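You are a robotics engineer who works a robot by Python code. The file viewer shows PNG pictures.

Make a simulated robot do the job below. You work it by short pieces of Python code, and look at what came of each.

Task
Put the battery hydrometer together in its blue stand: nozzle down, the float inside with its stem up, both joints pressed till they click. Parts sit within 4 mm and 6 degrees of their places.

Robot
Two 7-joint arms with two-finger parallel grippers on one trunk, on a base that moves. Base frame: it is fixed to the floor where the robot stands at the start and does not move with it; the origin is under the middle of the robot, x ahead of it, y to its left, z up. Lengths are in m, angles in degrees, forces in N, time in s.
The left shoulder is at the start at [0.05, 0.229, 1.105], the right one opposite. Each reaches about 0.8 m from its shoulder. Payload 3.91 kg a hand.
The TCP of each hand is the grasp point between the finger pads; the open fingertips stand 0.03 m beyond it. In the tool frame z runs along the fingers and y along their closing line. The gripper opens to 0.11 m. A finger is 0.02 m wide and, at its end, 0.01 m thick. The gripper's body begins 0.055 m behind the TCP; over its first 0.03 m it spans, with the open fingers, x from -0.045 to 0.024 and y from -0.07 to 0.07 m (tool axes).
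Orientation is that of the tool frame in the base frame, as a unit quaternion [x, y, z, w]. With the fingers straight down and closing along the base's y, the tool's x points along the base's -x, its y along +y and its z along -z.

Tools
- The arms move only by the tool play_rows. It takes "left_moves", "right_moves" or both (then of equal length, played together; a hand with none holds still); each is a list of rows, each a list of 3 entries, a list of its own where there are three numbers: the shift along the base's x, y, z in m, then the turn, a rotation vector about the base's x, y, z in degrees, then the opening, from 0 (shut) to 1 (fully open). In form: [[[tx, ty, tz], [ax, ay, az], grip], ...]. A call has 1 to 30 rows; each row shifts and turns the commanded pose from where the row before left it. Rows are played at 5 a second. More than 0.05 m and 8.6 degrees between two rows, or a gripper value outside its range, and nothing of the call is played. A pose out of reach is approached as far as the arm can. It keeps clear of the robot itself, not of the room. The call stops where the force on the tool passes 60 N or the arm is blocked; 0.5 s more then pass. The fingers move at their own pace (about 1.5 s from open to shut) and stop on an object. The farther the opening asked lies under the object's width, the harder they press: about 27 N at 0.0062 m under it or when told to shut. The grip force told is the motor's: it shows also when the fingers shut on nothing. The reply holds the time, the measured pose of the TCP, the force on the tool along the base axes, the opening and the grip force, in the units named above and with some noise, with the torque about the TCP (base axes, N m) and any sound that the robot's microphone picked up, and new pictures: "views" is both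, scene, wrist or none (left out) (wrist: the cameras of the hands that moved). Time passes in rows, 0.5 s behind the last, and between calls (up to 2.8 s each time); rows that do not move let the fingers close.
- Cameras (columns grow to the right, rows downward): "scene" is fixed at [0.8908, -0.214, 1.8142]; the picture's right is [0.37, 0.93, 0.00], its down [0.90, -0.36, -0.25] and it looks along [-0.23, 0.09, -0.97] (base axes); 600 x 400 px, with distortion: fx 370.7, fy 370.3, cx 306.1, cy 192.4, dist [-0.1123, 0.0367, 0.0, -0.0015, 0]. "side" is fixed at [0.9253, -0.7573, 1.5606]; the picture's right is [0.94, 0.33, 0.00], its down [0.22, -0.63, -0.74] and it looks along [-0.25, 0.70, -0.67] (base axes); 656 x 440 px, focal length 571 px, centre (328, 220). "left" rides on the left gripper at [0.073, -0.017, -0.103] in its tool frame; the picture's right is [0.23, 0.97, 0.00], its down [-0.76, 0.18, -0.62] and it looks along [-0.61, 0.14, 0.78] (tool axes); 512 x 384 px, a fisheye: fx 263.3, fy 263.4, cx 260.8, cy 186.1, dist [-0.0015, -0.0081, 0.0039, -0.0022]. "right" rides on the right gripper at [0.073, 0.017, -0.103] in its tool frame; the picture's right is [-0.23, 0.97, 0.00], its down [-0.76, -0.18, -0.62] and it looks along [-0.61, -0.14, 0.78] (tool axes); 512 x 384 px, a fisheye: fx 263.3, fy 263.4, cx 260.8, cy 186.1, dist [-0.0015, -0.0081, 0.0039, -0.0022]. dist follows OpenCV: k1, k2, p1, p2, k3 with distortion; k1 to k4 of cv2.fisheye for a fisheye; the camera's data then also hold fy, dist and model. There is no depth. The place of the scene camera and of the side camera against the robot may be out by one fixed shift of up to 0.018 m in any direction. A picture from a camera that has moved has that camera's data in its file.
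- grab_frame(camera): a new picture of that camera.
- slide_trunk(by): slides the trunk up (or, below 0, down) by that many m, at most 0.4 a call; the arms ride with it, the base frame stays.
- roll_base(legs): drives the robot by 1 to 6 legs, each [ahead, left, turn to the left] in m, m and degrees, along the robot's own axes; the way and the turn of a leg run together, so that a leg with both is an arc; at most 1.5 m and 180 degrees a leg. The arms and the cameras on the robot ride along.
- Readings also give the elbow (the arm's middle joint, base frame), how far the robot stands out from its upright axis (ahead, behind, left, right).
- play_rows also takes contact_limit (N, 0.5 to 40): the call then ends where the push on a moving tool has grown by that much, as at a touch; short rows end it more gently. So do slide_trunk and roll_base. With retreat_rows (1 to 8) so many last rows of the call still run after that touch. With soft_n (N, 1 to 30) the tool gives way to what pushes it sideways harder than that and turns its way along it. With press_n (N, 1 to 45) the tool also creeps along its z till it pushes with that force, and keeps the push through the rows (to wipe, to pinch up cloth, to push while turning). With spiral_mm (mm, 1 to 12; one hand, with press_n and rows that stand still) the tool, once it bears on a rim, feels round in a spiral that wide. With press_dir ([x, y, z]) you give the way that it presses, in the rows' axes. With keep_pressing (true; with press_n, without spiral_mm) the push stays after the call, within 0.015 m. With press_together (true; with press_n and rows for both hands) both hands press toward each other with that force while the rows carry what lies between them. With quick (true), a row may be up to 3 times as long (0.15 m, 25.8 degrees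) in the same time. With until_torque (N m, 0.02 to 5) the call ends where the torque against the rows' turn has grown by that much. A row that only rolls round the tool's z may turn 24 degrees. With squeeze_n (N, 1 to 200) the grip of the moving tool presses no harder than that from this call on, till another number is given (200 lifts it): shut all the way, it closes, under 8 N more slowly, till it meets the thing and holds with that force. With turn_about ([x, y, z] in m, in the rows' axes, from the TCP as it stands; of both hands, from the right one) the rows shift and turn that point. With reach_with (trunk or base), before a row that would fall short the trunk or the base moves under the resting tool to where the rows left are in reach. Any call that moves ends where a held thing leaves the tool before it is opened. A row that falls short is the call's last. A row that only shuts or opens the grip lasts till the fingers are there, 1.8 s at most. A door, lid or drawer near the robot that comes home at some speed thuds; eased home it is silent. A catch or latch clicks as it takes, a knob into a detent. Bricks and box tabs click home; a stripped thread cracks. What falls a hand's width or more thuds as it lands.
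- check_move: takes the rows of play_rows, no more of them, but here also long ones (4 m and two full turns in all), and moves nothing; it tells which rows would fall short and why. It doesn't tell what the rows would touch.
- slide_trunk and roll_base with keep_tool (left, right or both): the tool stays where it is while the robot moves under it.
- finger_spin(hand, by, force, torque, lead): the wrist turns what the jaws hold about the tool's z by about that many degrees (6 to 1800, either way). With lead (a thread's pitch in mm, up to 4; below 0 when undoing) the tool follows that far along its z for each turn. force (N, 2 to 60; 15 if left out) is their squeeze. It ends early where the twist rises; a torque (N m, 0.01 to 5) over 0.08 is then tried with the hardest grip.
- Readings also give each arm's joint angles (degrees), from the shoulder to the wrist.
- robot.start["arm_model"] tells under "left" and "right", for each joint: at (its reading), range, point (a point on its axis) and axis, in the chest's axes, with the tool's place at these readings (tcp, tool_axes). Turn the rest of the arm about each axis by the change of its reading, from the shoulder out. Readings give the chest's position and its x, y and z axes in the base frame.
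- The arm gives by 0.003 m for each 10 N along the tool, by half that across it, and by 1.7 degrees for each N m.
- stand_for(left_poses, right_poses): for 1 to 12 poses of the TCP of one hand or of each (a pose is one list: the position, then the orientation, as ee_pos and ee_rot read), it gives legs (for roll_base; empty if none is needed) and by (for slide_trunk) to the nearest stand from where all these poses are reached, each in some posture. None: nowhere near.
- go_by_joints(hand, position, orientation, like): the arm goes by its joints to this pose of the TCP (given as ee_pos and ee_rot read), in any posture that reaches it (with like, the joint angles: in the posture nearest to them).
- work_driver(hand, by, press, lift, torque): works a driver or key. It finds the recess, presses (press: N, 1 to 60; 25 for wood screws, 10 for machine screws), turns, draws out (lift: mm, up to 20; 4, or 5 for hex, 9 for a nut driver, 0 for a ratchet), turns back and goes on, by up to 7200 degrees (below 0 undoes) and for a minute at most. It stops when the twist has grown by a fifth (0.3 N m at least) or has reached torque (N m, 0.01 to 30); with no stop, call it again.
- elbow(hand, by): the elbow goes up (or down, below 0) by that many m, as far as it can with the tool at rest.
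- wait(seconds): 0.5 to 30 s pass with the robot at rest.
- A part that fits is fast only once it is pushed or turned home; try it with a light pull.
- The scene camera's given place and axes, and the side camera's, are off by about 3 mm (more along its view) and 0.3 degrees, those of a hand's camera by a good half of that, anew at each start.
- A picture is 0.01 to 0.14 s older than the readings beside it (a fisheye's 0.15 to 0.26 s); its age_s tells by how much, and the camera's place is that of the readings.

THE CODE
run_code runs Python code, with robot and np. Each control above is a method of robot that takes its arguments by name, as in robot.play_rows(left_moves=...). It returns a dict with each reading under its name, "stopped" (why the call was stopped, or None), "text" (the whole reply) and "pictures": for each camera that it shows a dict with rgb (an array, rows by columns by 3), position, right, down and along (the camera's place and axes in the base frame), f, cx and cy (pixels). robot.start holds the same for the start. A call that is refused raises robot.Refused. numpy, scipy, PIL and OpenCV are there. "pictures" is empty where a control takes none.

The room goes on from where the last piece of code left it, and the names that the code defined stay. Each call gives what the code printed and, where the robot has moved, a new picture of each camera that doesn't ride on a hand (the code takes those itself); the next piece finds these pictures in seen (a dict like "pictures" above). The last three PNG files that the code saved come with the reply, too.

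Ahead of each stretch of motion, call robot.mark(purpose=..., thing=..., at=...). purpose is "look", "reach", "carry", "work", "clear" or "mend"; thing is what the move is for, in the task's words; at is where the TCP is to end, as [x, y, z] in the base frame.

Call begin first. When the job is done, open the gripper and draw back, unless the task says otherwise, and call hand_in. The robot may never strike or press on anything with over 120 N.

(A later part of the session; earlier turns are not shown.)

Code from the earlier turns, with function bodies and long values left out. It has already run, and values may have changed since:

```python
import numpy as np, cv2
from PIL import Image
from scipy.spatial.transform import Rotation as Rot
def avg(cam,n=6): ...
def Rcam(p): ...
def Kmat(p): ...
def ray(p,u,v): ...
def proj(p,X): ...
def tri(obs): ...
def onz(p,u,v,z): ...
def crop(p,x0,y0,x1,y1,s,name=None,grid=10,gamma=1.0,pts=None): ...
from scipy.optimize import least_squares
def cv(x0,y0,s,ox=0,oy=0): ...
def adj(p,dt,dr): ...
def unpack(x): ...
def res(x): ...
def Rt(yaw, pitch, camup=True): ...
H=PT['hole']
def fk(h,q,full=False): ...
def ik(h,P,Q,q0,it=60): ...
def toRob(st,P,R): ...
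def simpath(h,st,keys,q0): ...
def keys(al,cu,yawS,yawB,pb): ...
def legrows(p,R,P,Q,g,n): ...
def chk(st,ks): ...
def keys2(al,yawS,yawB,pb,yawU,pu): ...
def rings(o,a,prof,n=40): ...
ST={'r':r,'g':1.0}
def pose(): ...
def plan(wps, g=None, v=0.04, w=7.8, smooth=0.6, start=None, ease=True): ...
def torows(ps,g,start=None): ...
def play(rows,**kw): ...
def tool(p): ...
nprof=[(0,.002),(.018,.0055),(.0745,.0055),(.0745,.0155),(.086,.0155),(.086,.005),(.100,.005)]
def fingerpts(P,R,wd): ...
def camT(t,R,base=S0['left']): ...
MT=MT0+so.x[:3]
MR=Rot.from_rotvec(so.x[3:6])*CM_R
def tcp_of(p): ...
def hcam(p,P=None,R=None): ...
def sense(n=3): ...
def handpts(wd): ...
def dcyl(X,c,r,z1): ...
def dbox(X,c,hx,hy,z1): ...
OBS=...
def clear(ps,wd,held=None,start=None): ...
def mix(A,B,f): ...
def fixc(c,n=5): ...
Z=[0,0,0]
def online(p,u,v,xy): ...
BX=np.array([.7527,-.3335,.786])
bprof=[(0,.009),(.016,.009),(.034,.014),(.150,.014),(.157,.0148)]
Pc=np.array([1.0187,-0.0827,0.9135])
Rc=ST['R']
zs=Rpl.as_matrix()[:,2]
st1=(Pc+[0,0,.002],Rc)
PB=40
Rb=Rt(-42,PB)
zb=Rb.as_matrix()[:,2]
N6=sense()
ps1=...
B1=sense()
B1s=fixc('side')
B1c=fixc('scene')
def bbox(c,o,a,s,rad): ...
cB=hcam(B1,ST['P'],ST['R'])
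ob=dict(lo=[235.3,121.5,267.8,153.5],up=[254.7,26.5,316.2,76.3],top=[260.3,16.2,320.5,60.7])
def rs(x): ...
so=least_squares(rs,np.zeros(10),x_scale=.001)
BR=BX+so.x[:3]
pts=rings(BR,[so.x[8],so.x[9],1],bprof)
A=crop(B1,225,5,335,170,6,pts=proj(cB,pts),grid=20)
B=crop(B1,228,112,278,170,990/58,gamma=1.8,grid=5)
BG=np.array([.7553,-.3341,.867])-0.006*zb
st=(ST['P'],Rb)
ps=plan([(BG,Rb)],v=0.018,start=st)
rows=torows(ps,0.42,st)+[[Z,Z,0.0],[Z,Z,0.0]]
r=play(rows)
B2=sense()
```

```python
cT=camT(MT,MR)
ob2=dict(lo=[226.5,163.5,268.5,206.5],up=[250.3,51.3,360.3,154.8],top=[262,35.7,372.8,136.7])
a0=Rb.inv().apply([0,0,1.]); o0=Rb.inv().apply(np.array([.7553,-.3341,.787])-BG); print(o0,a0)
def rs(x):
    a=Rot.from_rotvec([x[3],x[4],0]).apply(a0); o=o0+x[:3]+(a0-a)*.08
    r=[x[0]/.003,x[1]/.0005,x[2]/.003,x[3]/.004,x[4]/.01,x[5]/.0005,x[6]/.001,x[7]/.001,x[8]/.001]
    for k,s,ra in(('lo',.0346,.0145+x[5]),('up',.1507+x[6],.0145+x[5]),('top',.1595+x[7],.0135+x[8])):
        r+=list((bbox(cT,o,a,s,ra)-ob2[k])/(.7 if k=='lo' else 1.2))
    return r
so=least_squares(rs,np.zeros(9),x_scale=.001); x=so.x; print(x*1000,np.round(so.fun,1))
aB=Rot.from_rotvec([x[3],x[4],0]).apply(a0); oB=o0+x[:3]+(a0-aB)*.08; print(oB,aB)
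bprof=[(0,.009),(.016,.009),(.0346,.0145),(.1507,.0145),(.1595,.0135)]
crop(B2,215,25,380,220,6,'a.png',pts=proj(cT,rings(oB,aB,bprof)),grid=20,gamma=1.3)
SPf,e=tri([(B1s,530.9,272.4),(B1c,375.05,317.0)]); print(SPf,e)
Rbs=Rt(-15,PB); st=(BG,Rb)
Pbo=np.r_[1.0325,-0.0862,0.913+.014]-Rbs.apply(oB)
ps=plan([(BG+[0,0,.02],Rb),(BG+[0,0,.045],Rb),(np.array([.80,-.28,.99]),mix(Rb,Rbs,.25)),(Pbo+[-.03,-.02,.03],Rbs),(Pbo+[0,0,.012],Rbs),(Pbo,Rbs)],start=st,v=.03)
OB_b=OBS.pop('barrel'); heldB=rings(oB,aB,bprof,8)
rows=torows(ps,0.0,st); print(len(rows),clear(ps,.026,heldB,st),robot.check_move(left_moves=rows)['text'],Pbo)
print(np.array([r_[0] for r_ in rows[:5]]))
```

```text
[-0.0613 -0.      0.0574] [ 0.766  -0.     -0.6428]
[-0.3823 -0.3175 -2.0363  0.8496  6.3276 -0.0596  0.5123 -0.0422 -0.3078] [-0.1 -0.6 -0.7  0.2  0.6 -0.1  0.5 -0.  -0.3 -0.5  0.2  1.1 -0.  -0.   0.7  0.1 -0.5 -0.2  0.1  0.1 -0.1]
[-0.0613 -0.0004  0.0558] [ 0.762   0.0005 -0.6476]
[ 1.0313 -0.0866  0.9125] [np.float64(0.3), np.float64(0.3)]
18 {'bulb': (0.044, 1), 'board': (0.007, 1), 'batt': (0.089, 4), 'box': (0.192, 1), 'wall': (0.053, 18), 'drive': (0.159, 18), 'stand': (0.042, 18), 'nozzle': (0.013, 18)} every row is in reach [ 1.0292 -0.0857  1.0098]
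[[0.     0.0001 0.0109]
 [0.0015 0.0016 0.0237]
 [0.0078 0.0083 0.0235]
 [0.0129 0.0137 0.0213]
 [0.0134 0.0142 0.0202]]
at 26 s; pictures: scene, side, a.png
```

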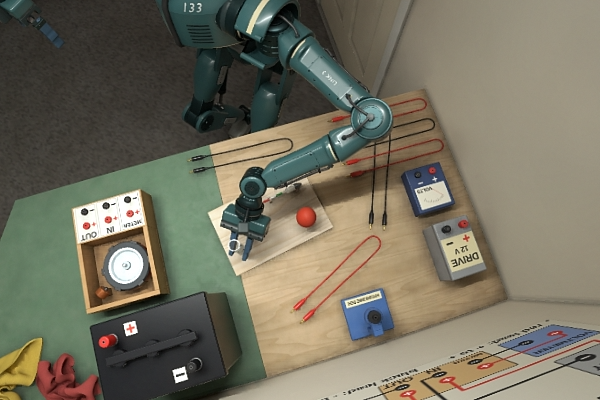

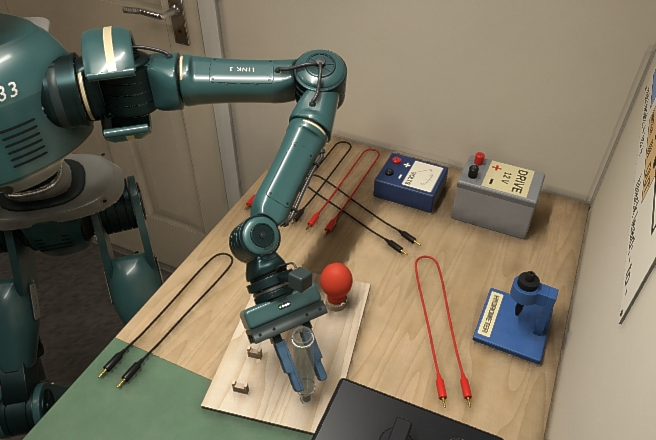

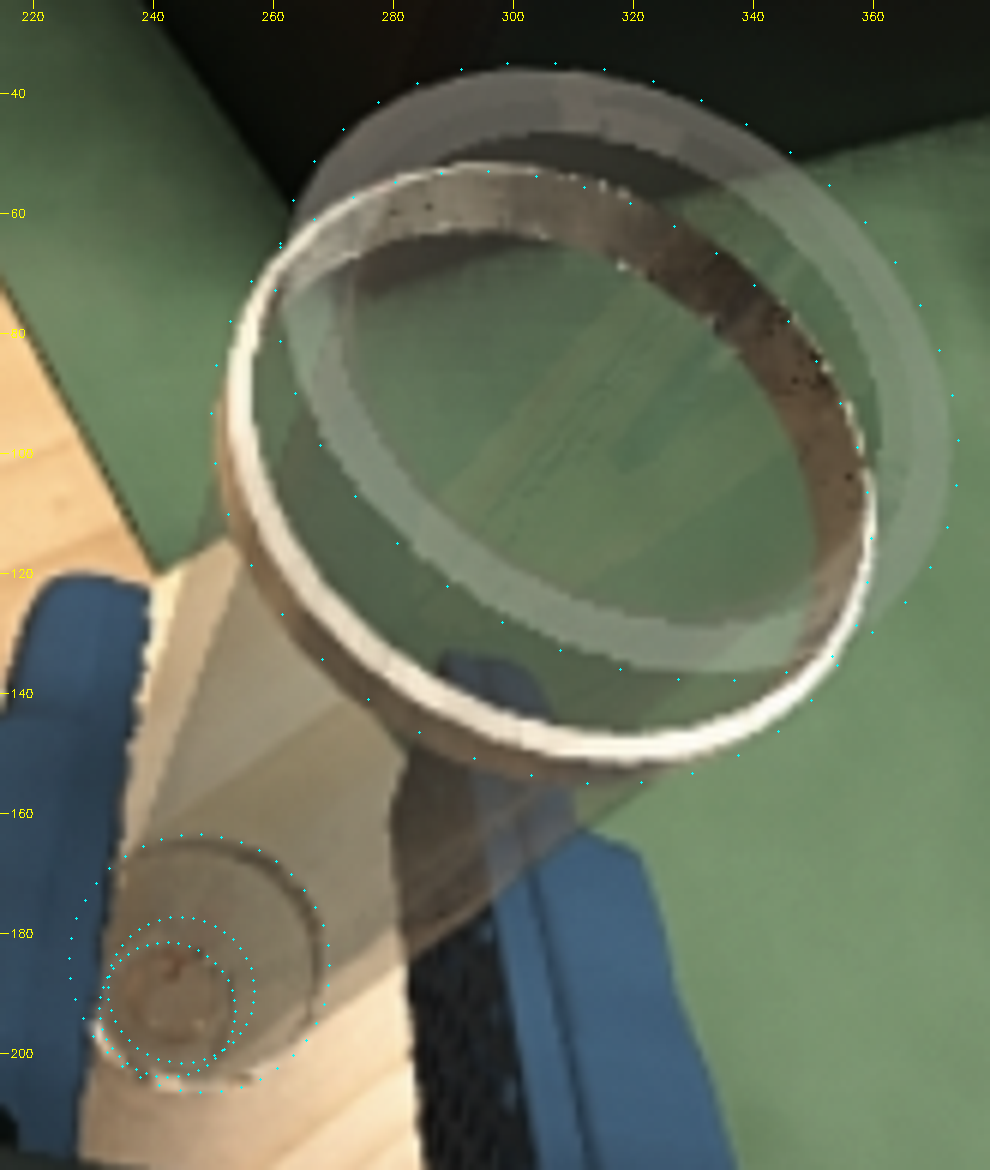

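```python
st2=(BG+[0,0,.024],Rb)
ps=plan([(BG+[0,0,.055],Rb),(np.array([.80,-.28,1.0]),mix(Rb,Rbs,.25)),(Pbo+[-.03,-.02,.03],Rbs),(Pbo+[0,0,.012],Rbs),(Pbo,Rbs)],start=st2,v=.032)
rows=[[[0,0,.009],Z,0.0],[[0,0,.015],Z,0.0]]+torows(ps,0.0,st2)
robot.mark(purpose='carry',thing='barrel',at=[float(x) for x in Pbo-[0,0,.028]])
r=play(rows)
B3=sense(); B3s=fixc('side'); B3c=fixc('scene'); print(tcp_of(B3)[0],Pbo,np.degrees((ST['R']*Rbs.inv()).as_rotvec()))
P,R=Pbo,ST['R']
pts=P+R.apply(rings(oB,aB,bprof,24))
A=crop(B3s,505,170,585,295,8,pts=proj(B3s,pts)); B=crop(B3c,365,300,405,335,14,pts=proj(B3c,pts),gamma=.7,grid=5)
C=crop(B3,215,160,285,215,8,gamma=.7,pts=proj(cT,rings(oB,aB,[(-.014,.005),(-.014,.0001),(0,.009)],24)),grid=5)
B=np.vstack([B,C]); B=np.vstack([B,np.zeros((A.shape[0]-B.shape[0],B.shape[1],3),np.uint8)])
Image.fromarray(np.hstack([A,B])).save('a.png')
A=crop(B3s,512,238,552,292,16,gamma=.8,grid=5); C=crop(B3,220,162,274,216,16,gamma=.7,grid=5)
Image.fromarray(np.hstack([A,C])).save('b.png')
```

```text
clock: 30.2
left_ee_pos: [1.0257, -0.0845, 1.01]
left_ee_rot: [0.898, -0.118, 0.42, 0.055]
left_ft_force: [-0.2, 0.5, -0.8]
left_ft_torque: [-0.04, -0.02, -0.01]
left_gripper_width: 0.026
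left_gripper_force: 27.4
left_joint angles: [98.7, 88.8, -93.4, 65.0, -108.5, 47.1, 21.5]
left_elbow: [0.6187, 0.0918, 1.1051]
left joints allow a turn about the tool's z of: [190.0, -150.0]
chest position: [0.1347, -0.1608, 1.1032]
[ 1.0245 -0.0842  1.0096] [ 1.0292 -0.0857  1.0098] [-0.1189 -0.0271 -0.0359]
at 30 s; pictures: scene, side, a.png, b.png
```

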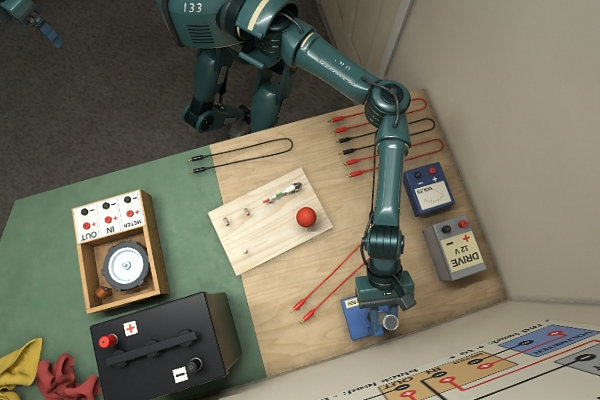

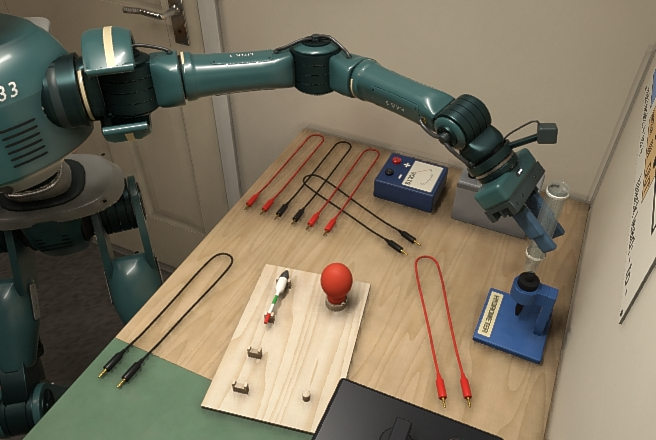

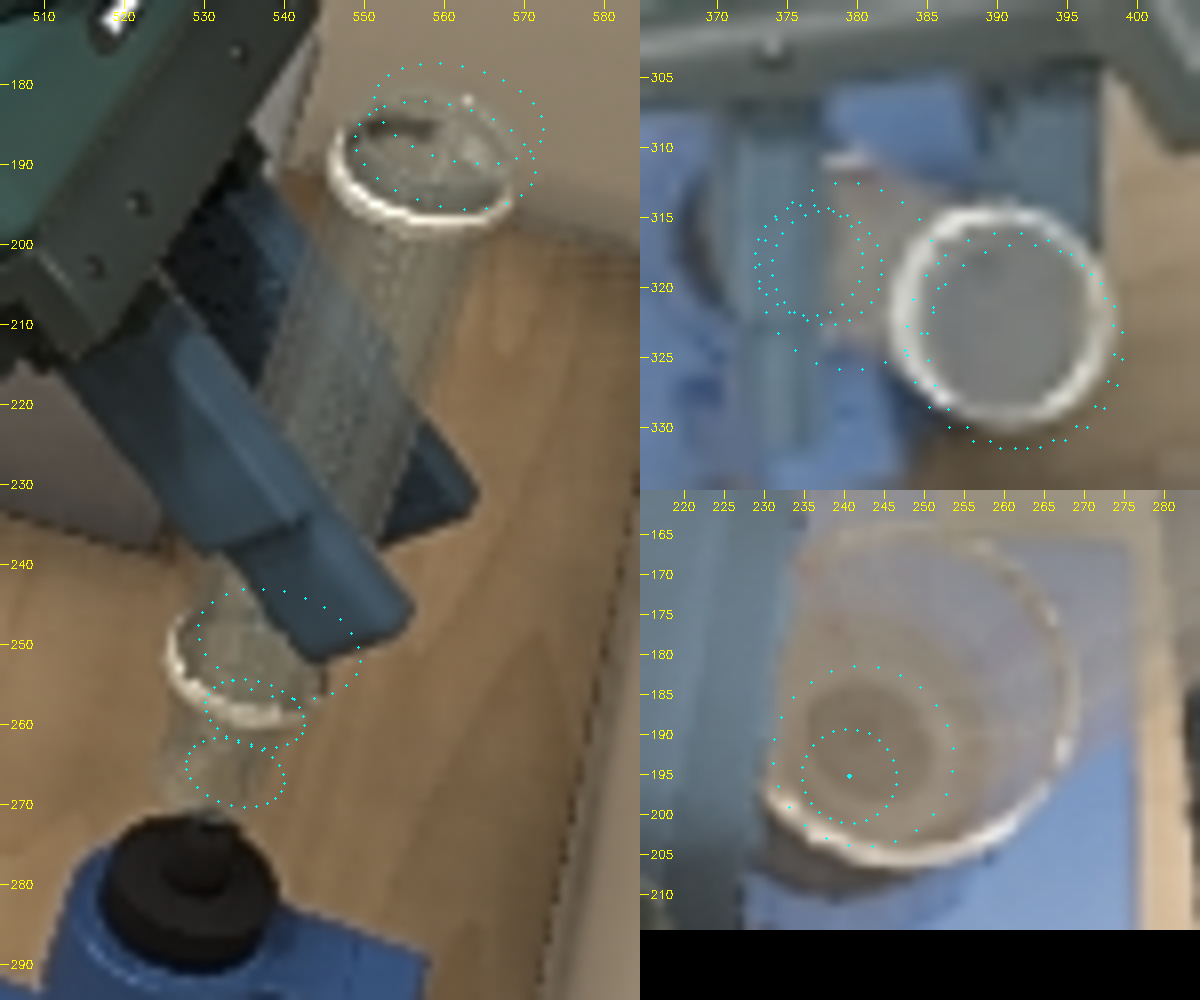

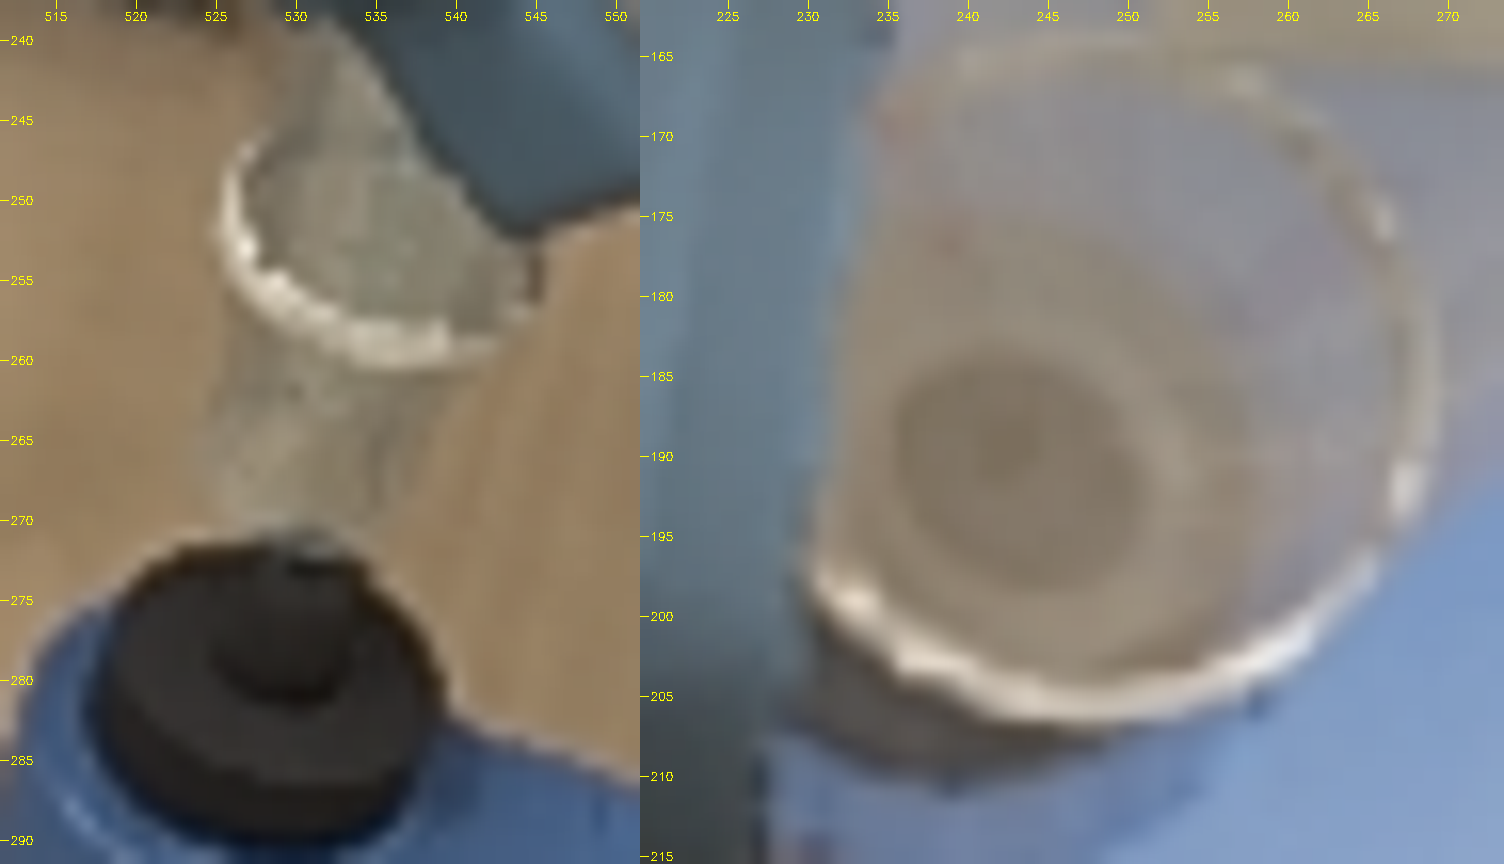

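```python
aW=ST['R'].apply(aB); oW=Pbo+ST['R'].apply(oB); print(aW,oW)
def rs(x):
    o=oW+x[:3]; a=aW+[x[3],x[4],0]; r=[x[3]/.007,x[4]/.005]
    b=bbox(B3s,o,a,.0340,.0147); r+=list((b[[0,2,3]]-[525.0,545.5,260.6])/.3)
    b=bbox(B3s,o,a,.1507,.0147); r+=list((b[[0,2,3]]-[545.3,568.7,197.8])/.3)
    b=bbox(B3c,o,a,.1512,.0150); r+=list((b-[382.3,313.7,398.3,330.0])/.3)
    return r
so=least_squares(rs,np.zeros(5),x_scale=.001); print(so.x*1000,np.round(so.fun,1)); oF=oW+so.x[:3]; print('barrel foot',oF,'spigot',SPf,'need',SPf-oF)
# hand camera
c=hcam(B3,Pbo,ST['R'])
for gap in(.008,.011,.014): print(gap,onz(c,242.3,189.5,oW[2]-gap)-oW)
gap=oF[2]-SPf[2]; sp=onz(c,242.3,189.5,oW[2]-gap)
pts=proj(c,rings(sp,[0,0,-1],[(0,.005),(.014,.0155),(.0255,.0155),(.0255,.022)],48))
crop(B3,215,160,285,225,14,'a.png',gamma=.7,pts=pts,grid=5)
```

```text
[-0.0067  0.0032  1.    ] [ 1.0325 -0.0864  0.927 ]
[-4.1906 -0.7723 -6.4047  9.8233 12.3081] [ 1.4  2.5  1.   0.6 -2.7  0.6 -2.2  2.   1.1  1.1 -1.6 -0.2]
barrel foot [ 1.0283 -0.0871  0.9206] spigot [ 1.0313 -0.0866  0.9125] need [ 0.0029  0.0005 -0.0081]
0.008 [ 0.0038 -0.0012 -0.008 ]
0.011 [ 0.0043 -0.0016 -0.011 ]
0.014 [ 0.0048 -0.0019 -0.014 ]
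at 30 s; pictures: a.png
```

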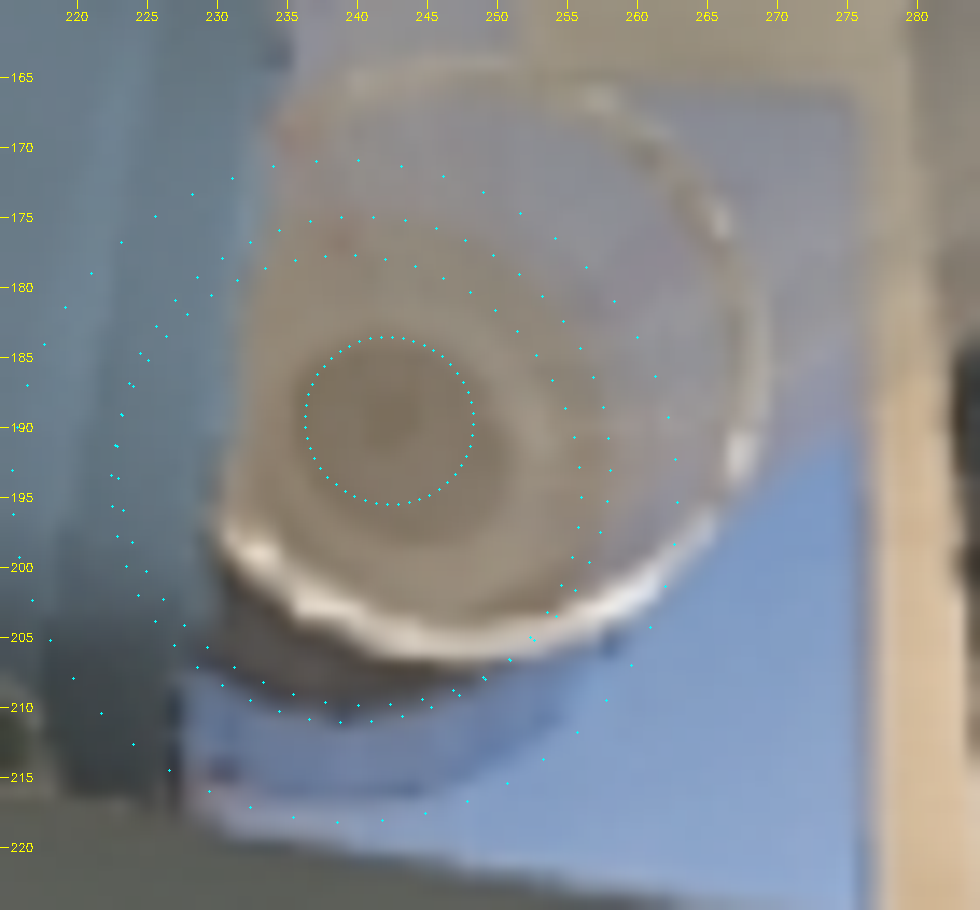

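```python
r=play([[[.0028,-.0008,-.002],Z,0.0],[[.0011,-.0003,-.003],Z,0.0]])
B4=sense(); B4s=fixc('side'); print(tcp_of(B4)[0])
A=crop(B4s,512,238,552,292,16,gamma=.8,grid=5); 
def stretch(p,x0,y0,x1,y1,box):
    a=p['rgb'].astype(float); m=a[box[1]:box[3],box[0]:box[2]]; lo,hi=np.percentile(m,1,axis=(0,1)),np.percentile(m,97,axis=(0,1))
    return np.clip((a-lo)/(hi-lo)*220+15,0,255).astype(np.uint8)
C=crop(stretch(B4,0,0,0,0,(234,178,256,202)),220,162,274,216,16,grid=5,pts=proj(cT,rings(oB,aB,[(-.004,.0001),(-.018,.0155),(-.0295,.0155)],32)))
Image.fromarray(np.hstack([A,C])).save('b.png')
```

```text
clock: 31.1
left_ee_pos: [1.0318, -0.0854, 1.0045]
left_ee_rot: [0.898, -0.118, 0.42, 0.055]
left_ft_force: [-0.6, -0.3, -0.4]
left_ft_torque: [-0.03, -0.01, -0.01]
left_gripper_width: 0.026
left_gripper_force: 27.2
left_joint angles: [98.0, 87.8, -93.7, 63.1, -107.5, 45.9, 20.7]
left_elbow: [0.6217, 0.0824, 1.108]
left joints allow a turn about the tool's z of: [190.0, -150.0]
chest position: [0.1347, -0.1609, 1.1032]
[ 1.0308 -0.0854  1.0046]
at 31 s; pictures: scene, side, b.png
```

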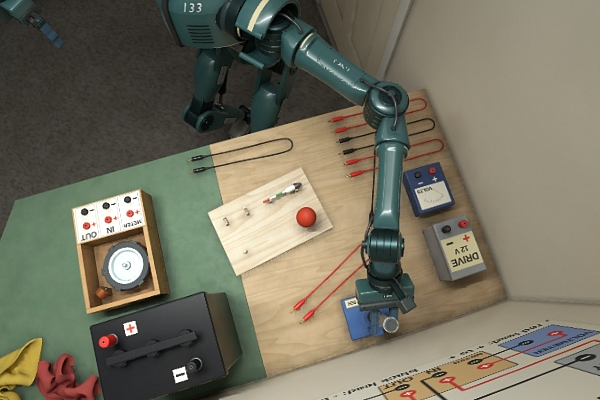

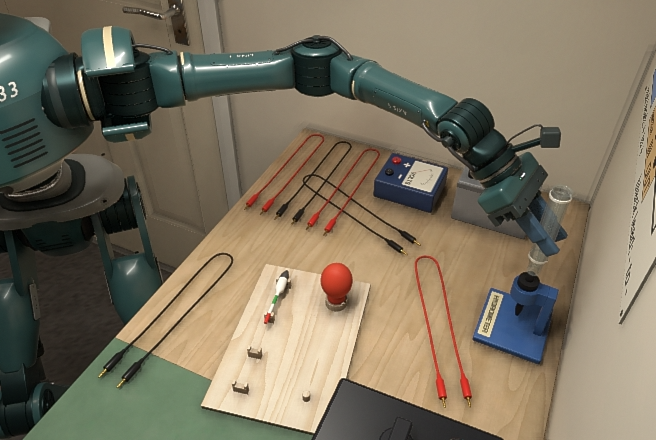

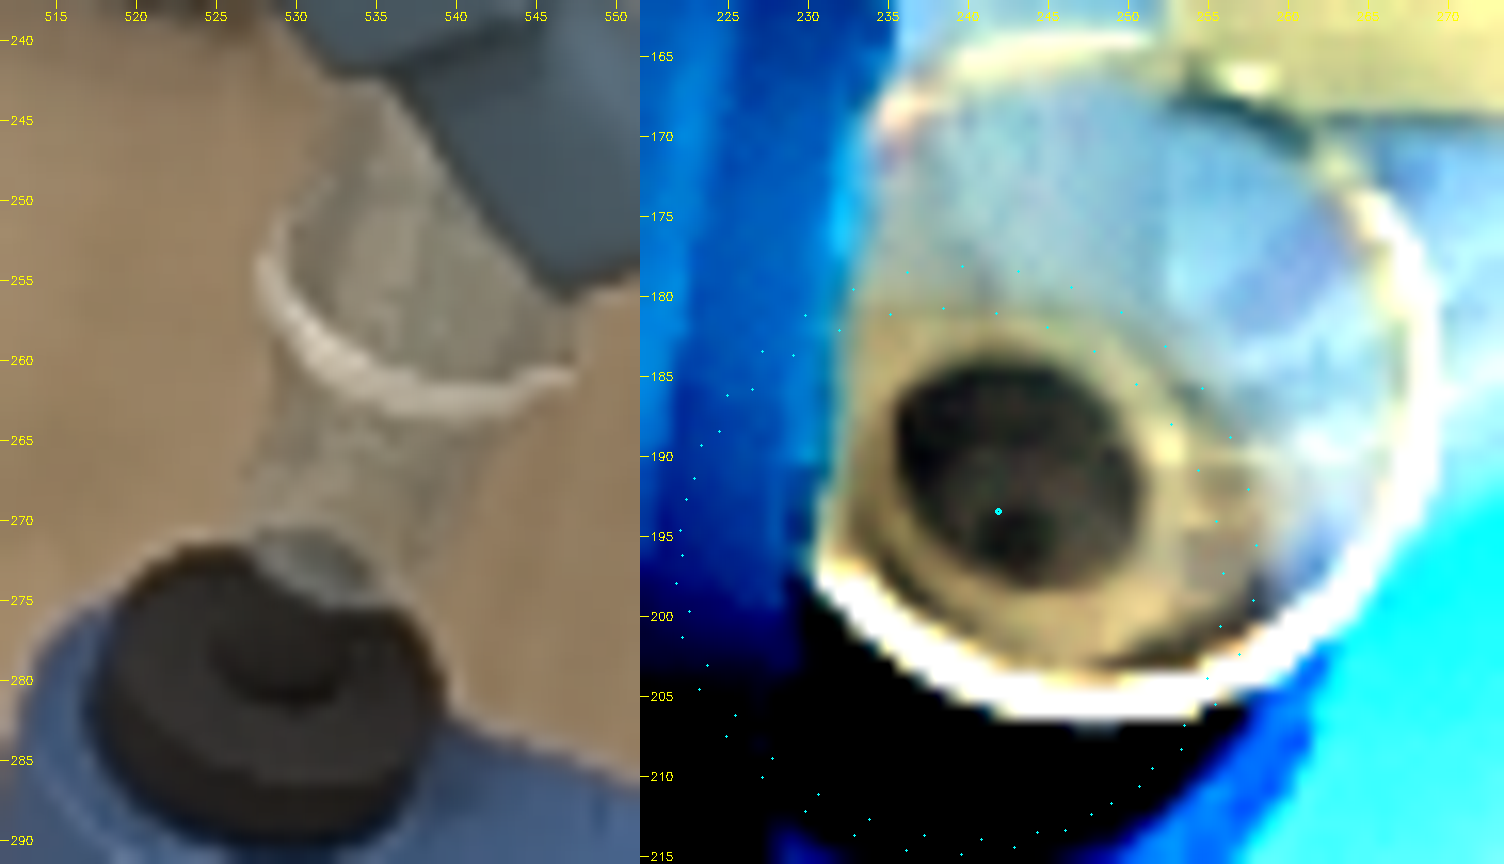

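```python
def settle(t=.5):
    r=robot.wait(seconds=t); ST['r']=r; print(r['clock'],r['left_ee_pos'],r.get('left_mean force'),r['left_ft_torque'],r['left_gripper_width']); return r
r=settle()
B5=sense(6); B5s=fixc('side'); B5c=fixc('scene'); print(tcp_of(B5)[0])
A=crop(B5s,512,238,552,292,16,gamma=.8,grid=5); 
C=crop(stretch(B5,0,0,0,0,(234,178,256,202)),220,162,274,216,16,grid=5,pts=proj(cT,rings(oB,aB,[(-.004,.0001),(-.018,.0155),(-.0295,.0155)],32)))
Image.fromarray(np.hstack([A,C])).save('b.png')
A=crop(stretch(B2,0,0,0,0,(234,178,256,202)),220,162,274,216,12,grid=5,pts=proj(cT,rings(oB,aB,[(.014,.0001),(.014,.0058),(0,.009)],32)))
C=crop(B5,212,172,266,226,12,grid=5,gamma=.6,pts=proj(cT,rings(oB,aB,[(-.004,.0001),(-.018,.0155),(-.0295,.0155)],32)))
Image.fromarray(np.hstack([A,C])).save('a.png')
```

```text
31.6 [1.0317, -0.0852, 1.0043] [-0.26, 0.03, -0.56] [-0.02, 0.01, -0.02] 0.026
[ 1.0307 -0.0852  1.0044]
at 32 s; pictures: scene, side, b.png, a.png
```

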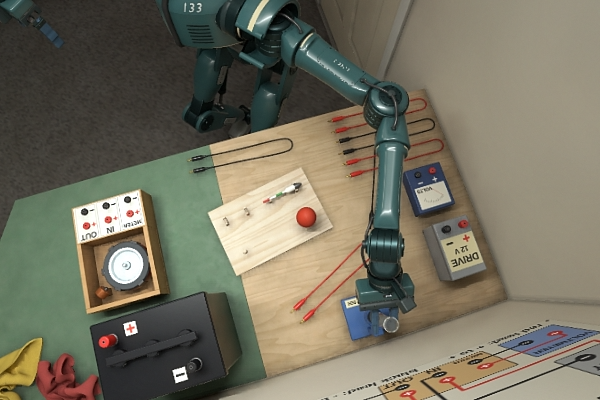

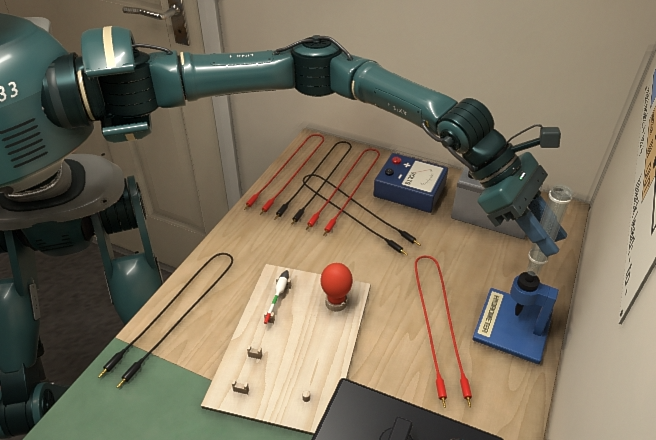

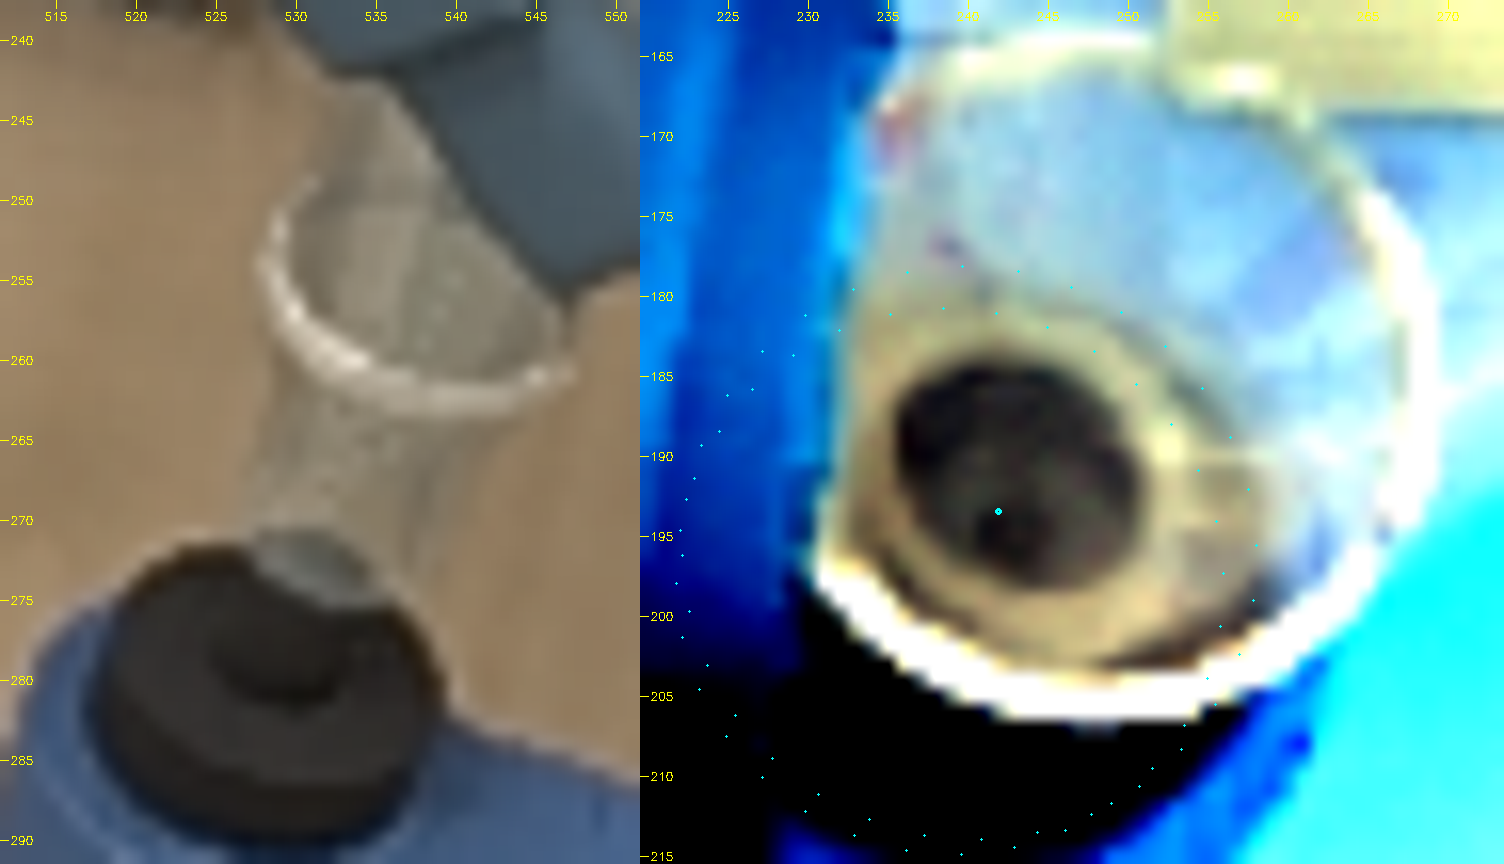

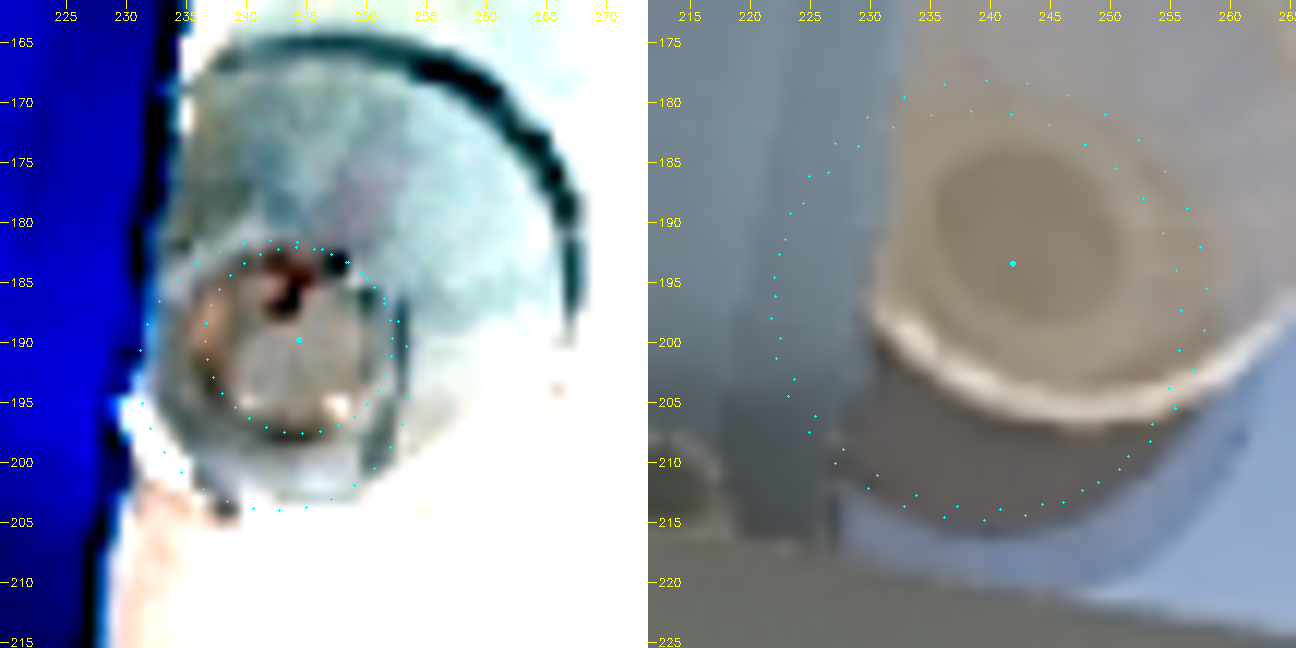

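```python
rows=[[[-.0013,-.0007,-.002],Z,0.0]]+[[[0,0,-.002],Z,0.0]]*9
r=play(rows,contact_limit=6)
B6=sense(); B6s=fixc('side'); print(tcp_of(B6)[0])
A=crop(B6s,512,243,552,297,16,gamma=.8,grid=5); 
C=crop(stretch(B6,0,0,0,0,(234,178,256,202)),220,162,274,216,16,grid=5,pts=proj(cT,rings(oB,aB,[(.0,.0001),(.007,.0001),(.014,.0001)],32)))
Image.fromarray(np.hstack([A,C])).save('b.png')
```

```text
clock: 33.8
left_ee_pos: [1.0319, -0.0859, 0.9878]
left_ee_rot: [0.898, -0.118, 0.42, 0.055]
left_ft_force: [-1.6, 1.6, 3.4]
left_ft_torque: [0.12, 0.1, 0.05]
left_gripper_width: 0.026
left_gripper_force: 27.0
left_joint angles: [95.7, 87.8, -94.9, 63.2, -107.0, 42.9, 22.3]
left_elbow: [0.6206, 0.0849, 1.1038]
left joints allow a turn about the tool's z of: [190.0, -150.0]
chest position: [0.1347, -0.1606, 1.1029]
[ 1.0292 -0.0863  0.9882]
at 34 s; pictures: scene, side, b.png
```

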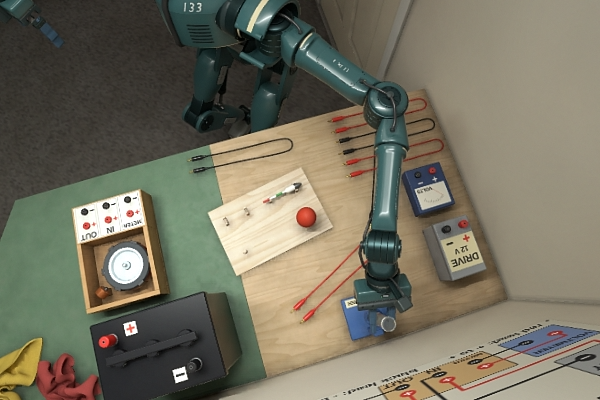

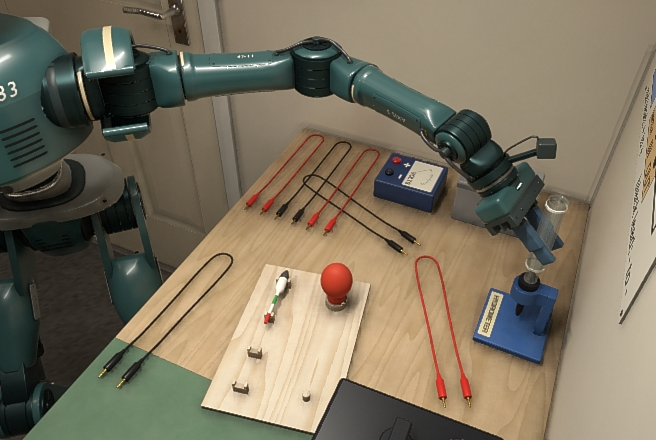

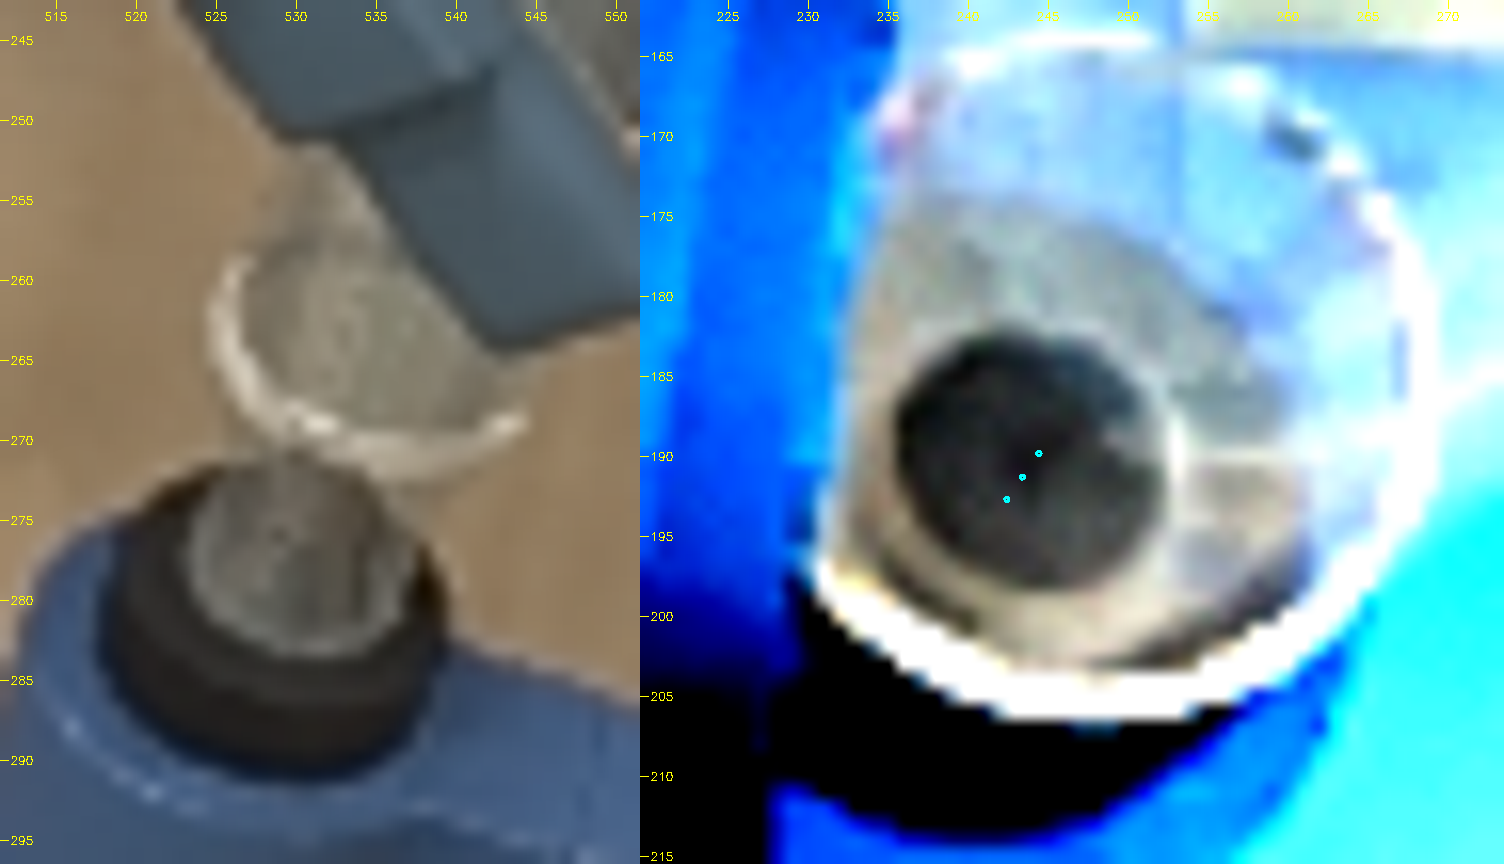

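```python
robot.mark(purpose='work',thing='barrel onto nozzle joint',at=[1.031,-0.086,0.985])
r=play([[Z,Z,0.0]]*6,press_n=20,press_dir=[0,0,-1])
B7=sense(); B7s=fixc('side'); print(tcp_of(B7)[0])
A=crop(B7s,512,243,552,297,16,gamma=.8,grid=5); 
C=crop(B7,215,25,380,220,864/195,pts=proj(cT,rings(oB,aB,bprof)),grid=20)
Image.fromarray(np.hstack([A,C[:864]])).save('b.png')
```

```text
clock: 35.1
left_ee_pos: [1.0305, -0.0862, 0.9871]
left_ee_rot: [0.895, -0.119, 0.426, 0.055]
left_ft_force: [1.2, 2.5, 19.7]
left_mean force: [0.03, 2.77, 15.61]
left_ft_torque: [0.28, 0.03, 0.06]
left_gripper_width: 0.026
left_gripper_force: 27.0
left_joint angles: [94.9, 88.1, -95.0, 63.6, -107.6, 41.6, 23.1]
left_elbow: [0.6228, 0.0822, 1.1042]
left joints allow a turn about the tool's z of: [190.0, -140.0]
chest position: [0.1321, -0.1619, 1.1047]
heard: snap
[ 1.0287 -0.0863  0.9868]
at 35 s; pictures: scene, side, b.png
```

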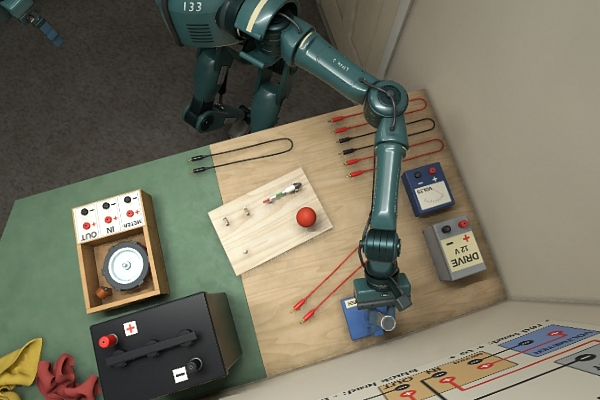

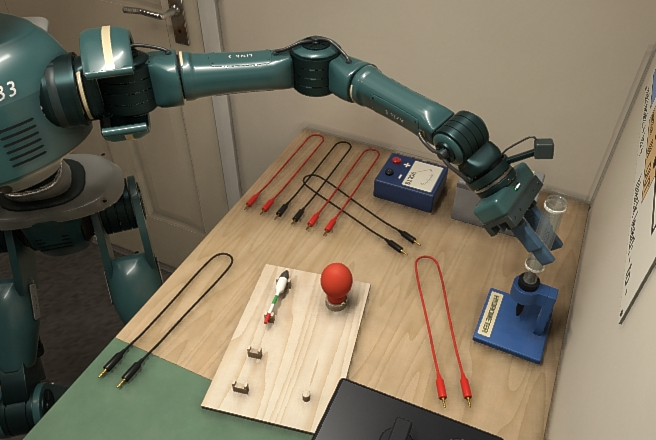

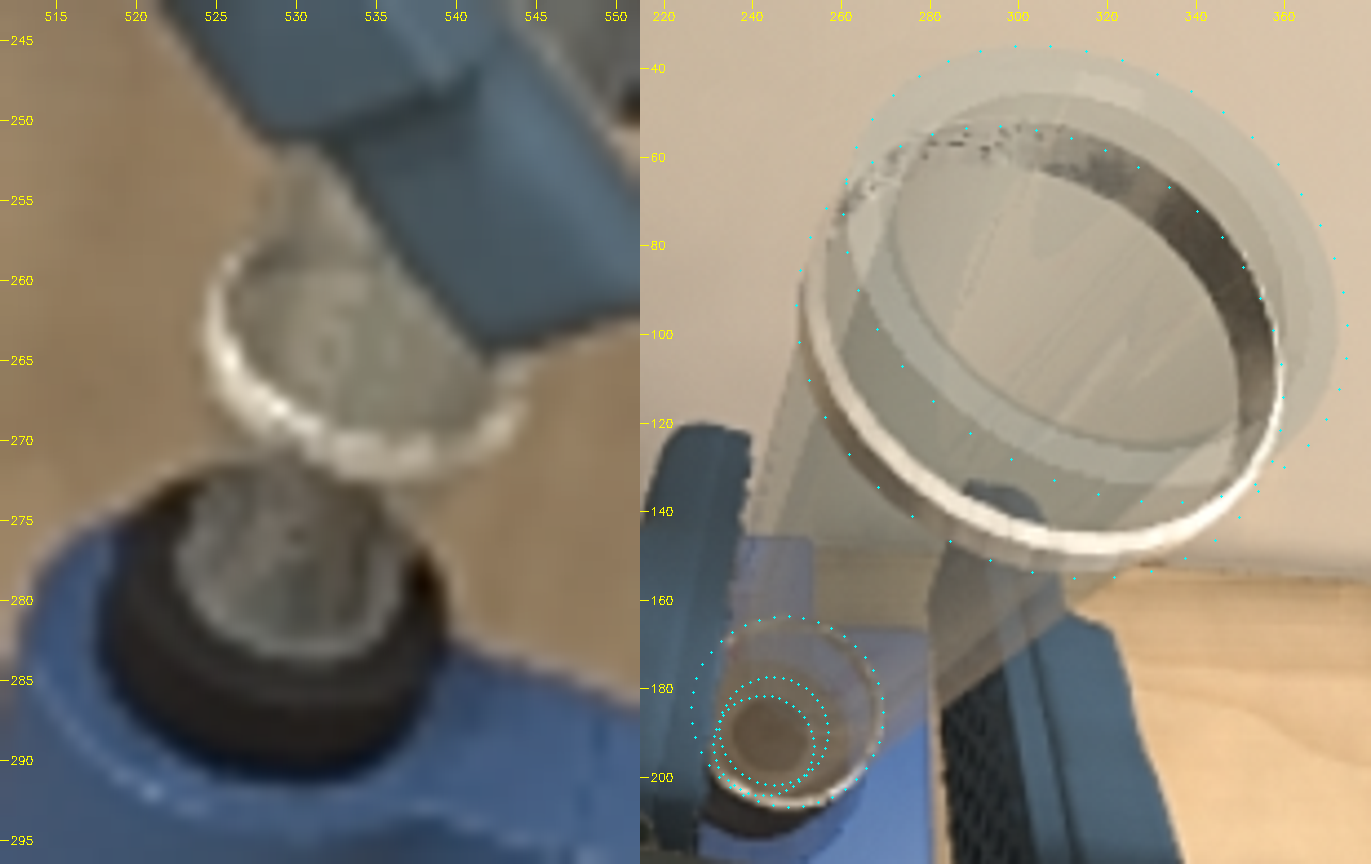

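```python
robot.mark(purpose='work',thing='barrel and nozzle joint, light pull',at=[1.030,-0.086,0.995])
r=play([[[0,.0003,.004],Z,0.0],[[0,0,.004],Z,0.0],[[0,0,.003],Z,0.0]])
B8=sense(); B8s=fixc('side'); print(tcp_of(B8)[0])
A=crop(B7s,508,250,552,322,12,gamma=.7,grid=5); C=crop(B8s,508,250,552,322,12,gamma=.7,grid=5)
Image.fromarray(np.hstack([A,C])).save('b.png')
```

```text
clock: 35.9
left_ee_pos: [1.0314, -0.0864, 0.9867]
left_ee_rot: [0.898, -0.12, 0.42, 0.055]
left_ft_force: [-0.6, -0.3, 1.3]
left_ft_torque: [0.03, 0.0, -0.01]
left_gripper_width: 0.026
left_gripper_force: 27.6
left_joint angles: [95.1, 87.9, -94.4, 63.3, -107.2, 42.8, 22.3]
left_elbow: [0.6232, 0.0821, 1.1046]
left joints allow a turn about the tool's z of: [190.0, -150.0]
chest position: [0.1338, -0.1604, 1.1034]
[ 1.0291 -0.0861  0.9886]
at 36 s; pictures: scene, side, b.png
```

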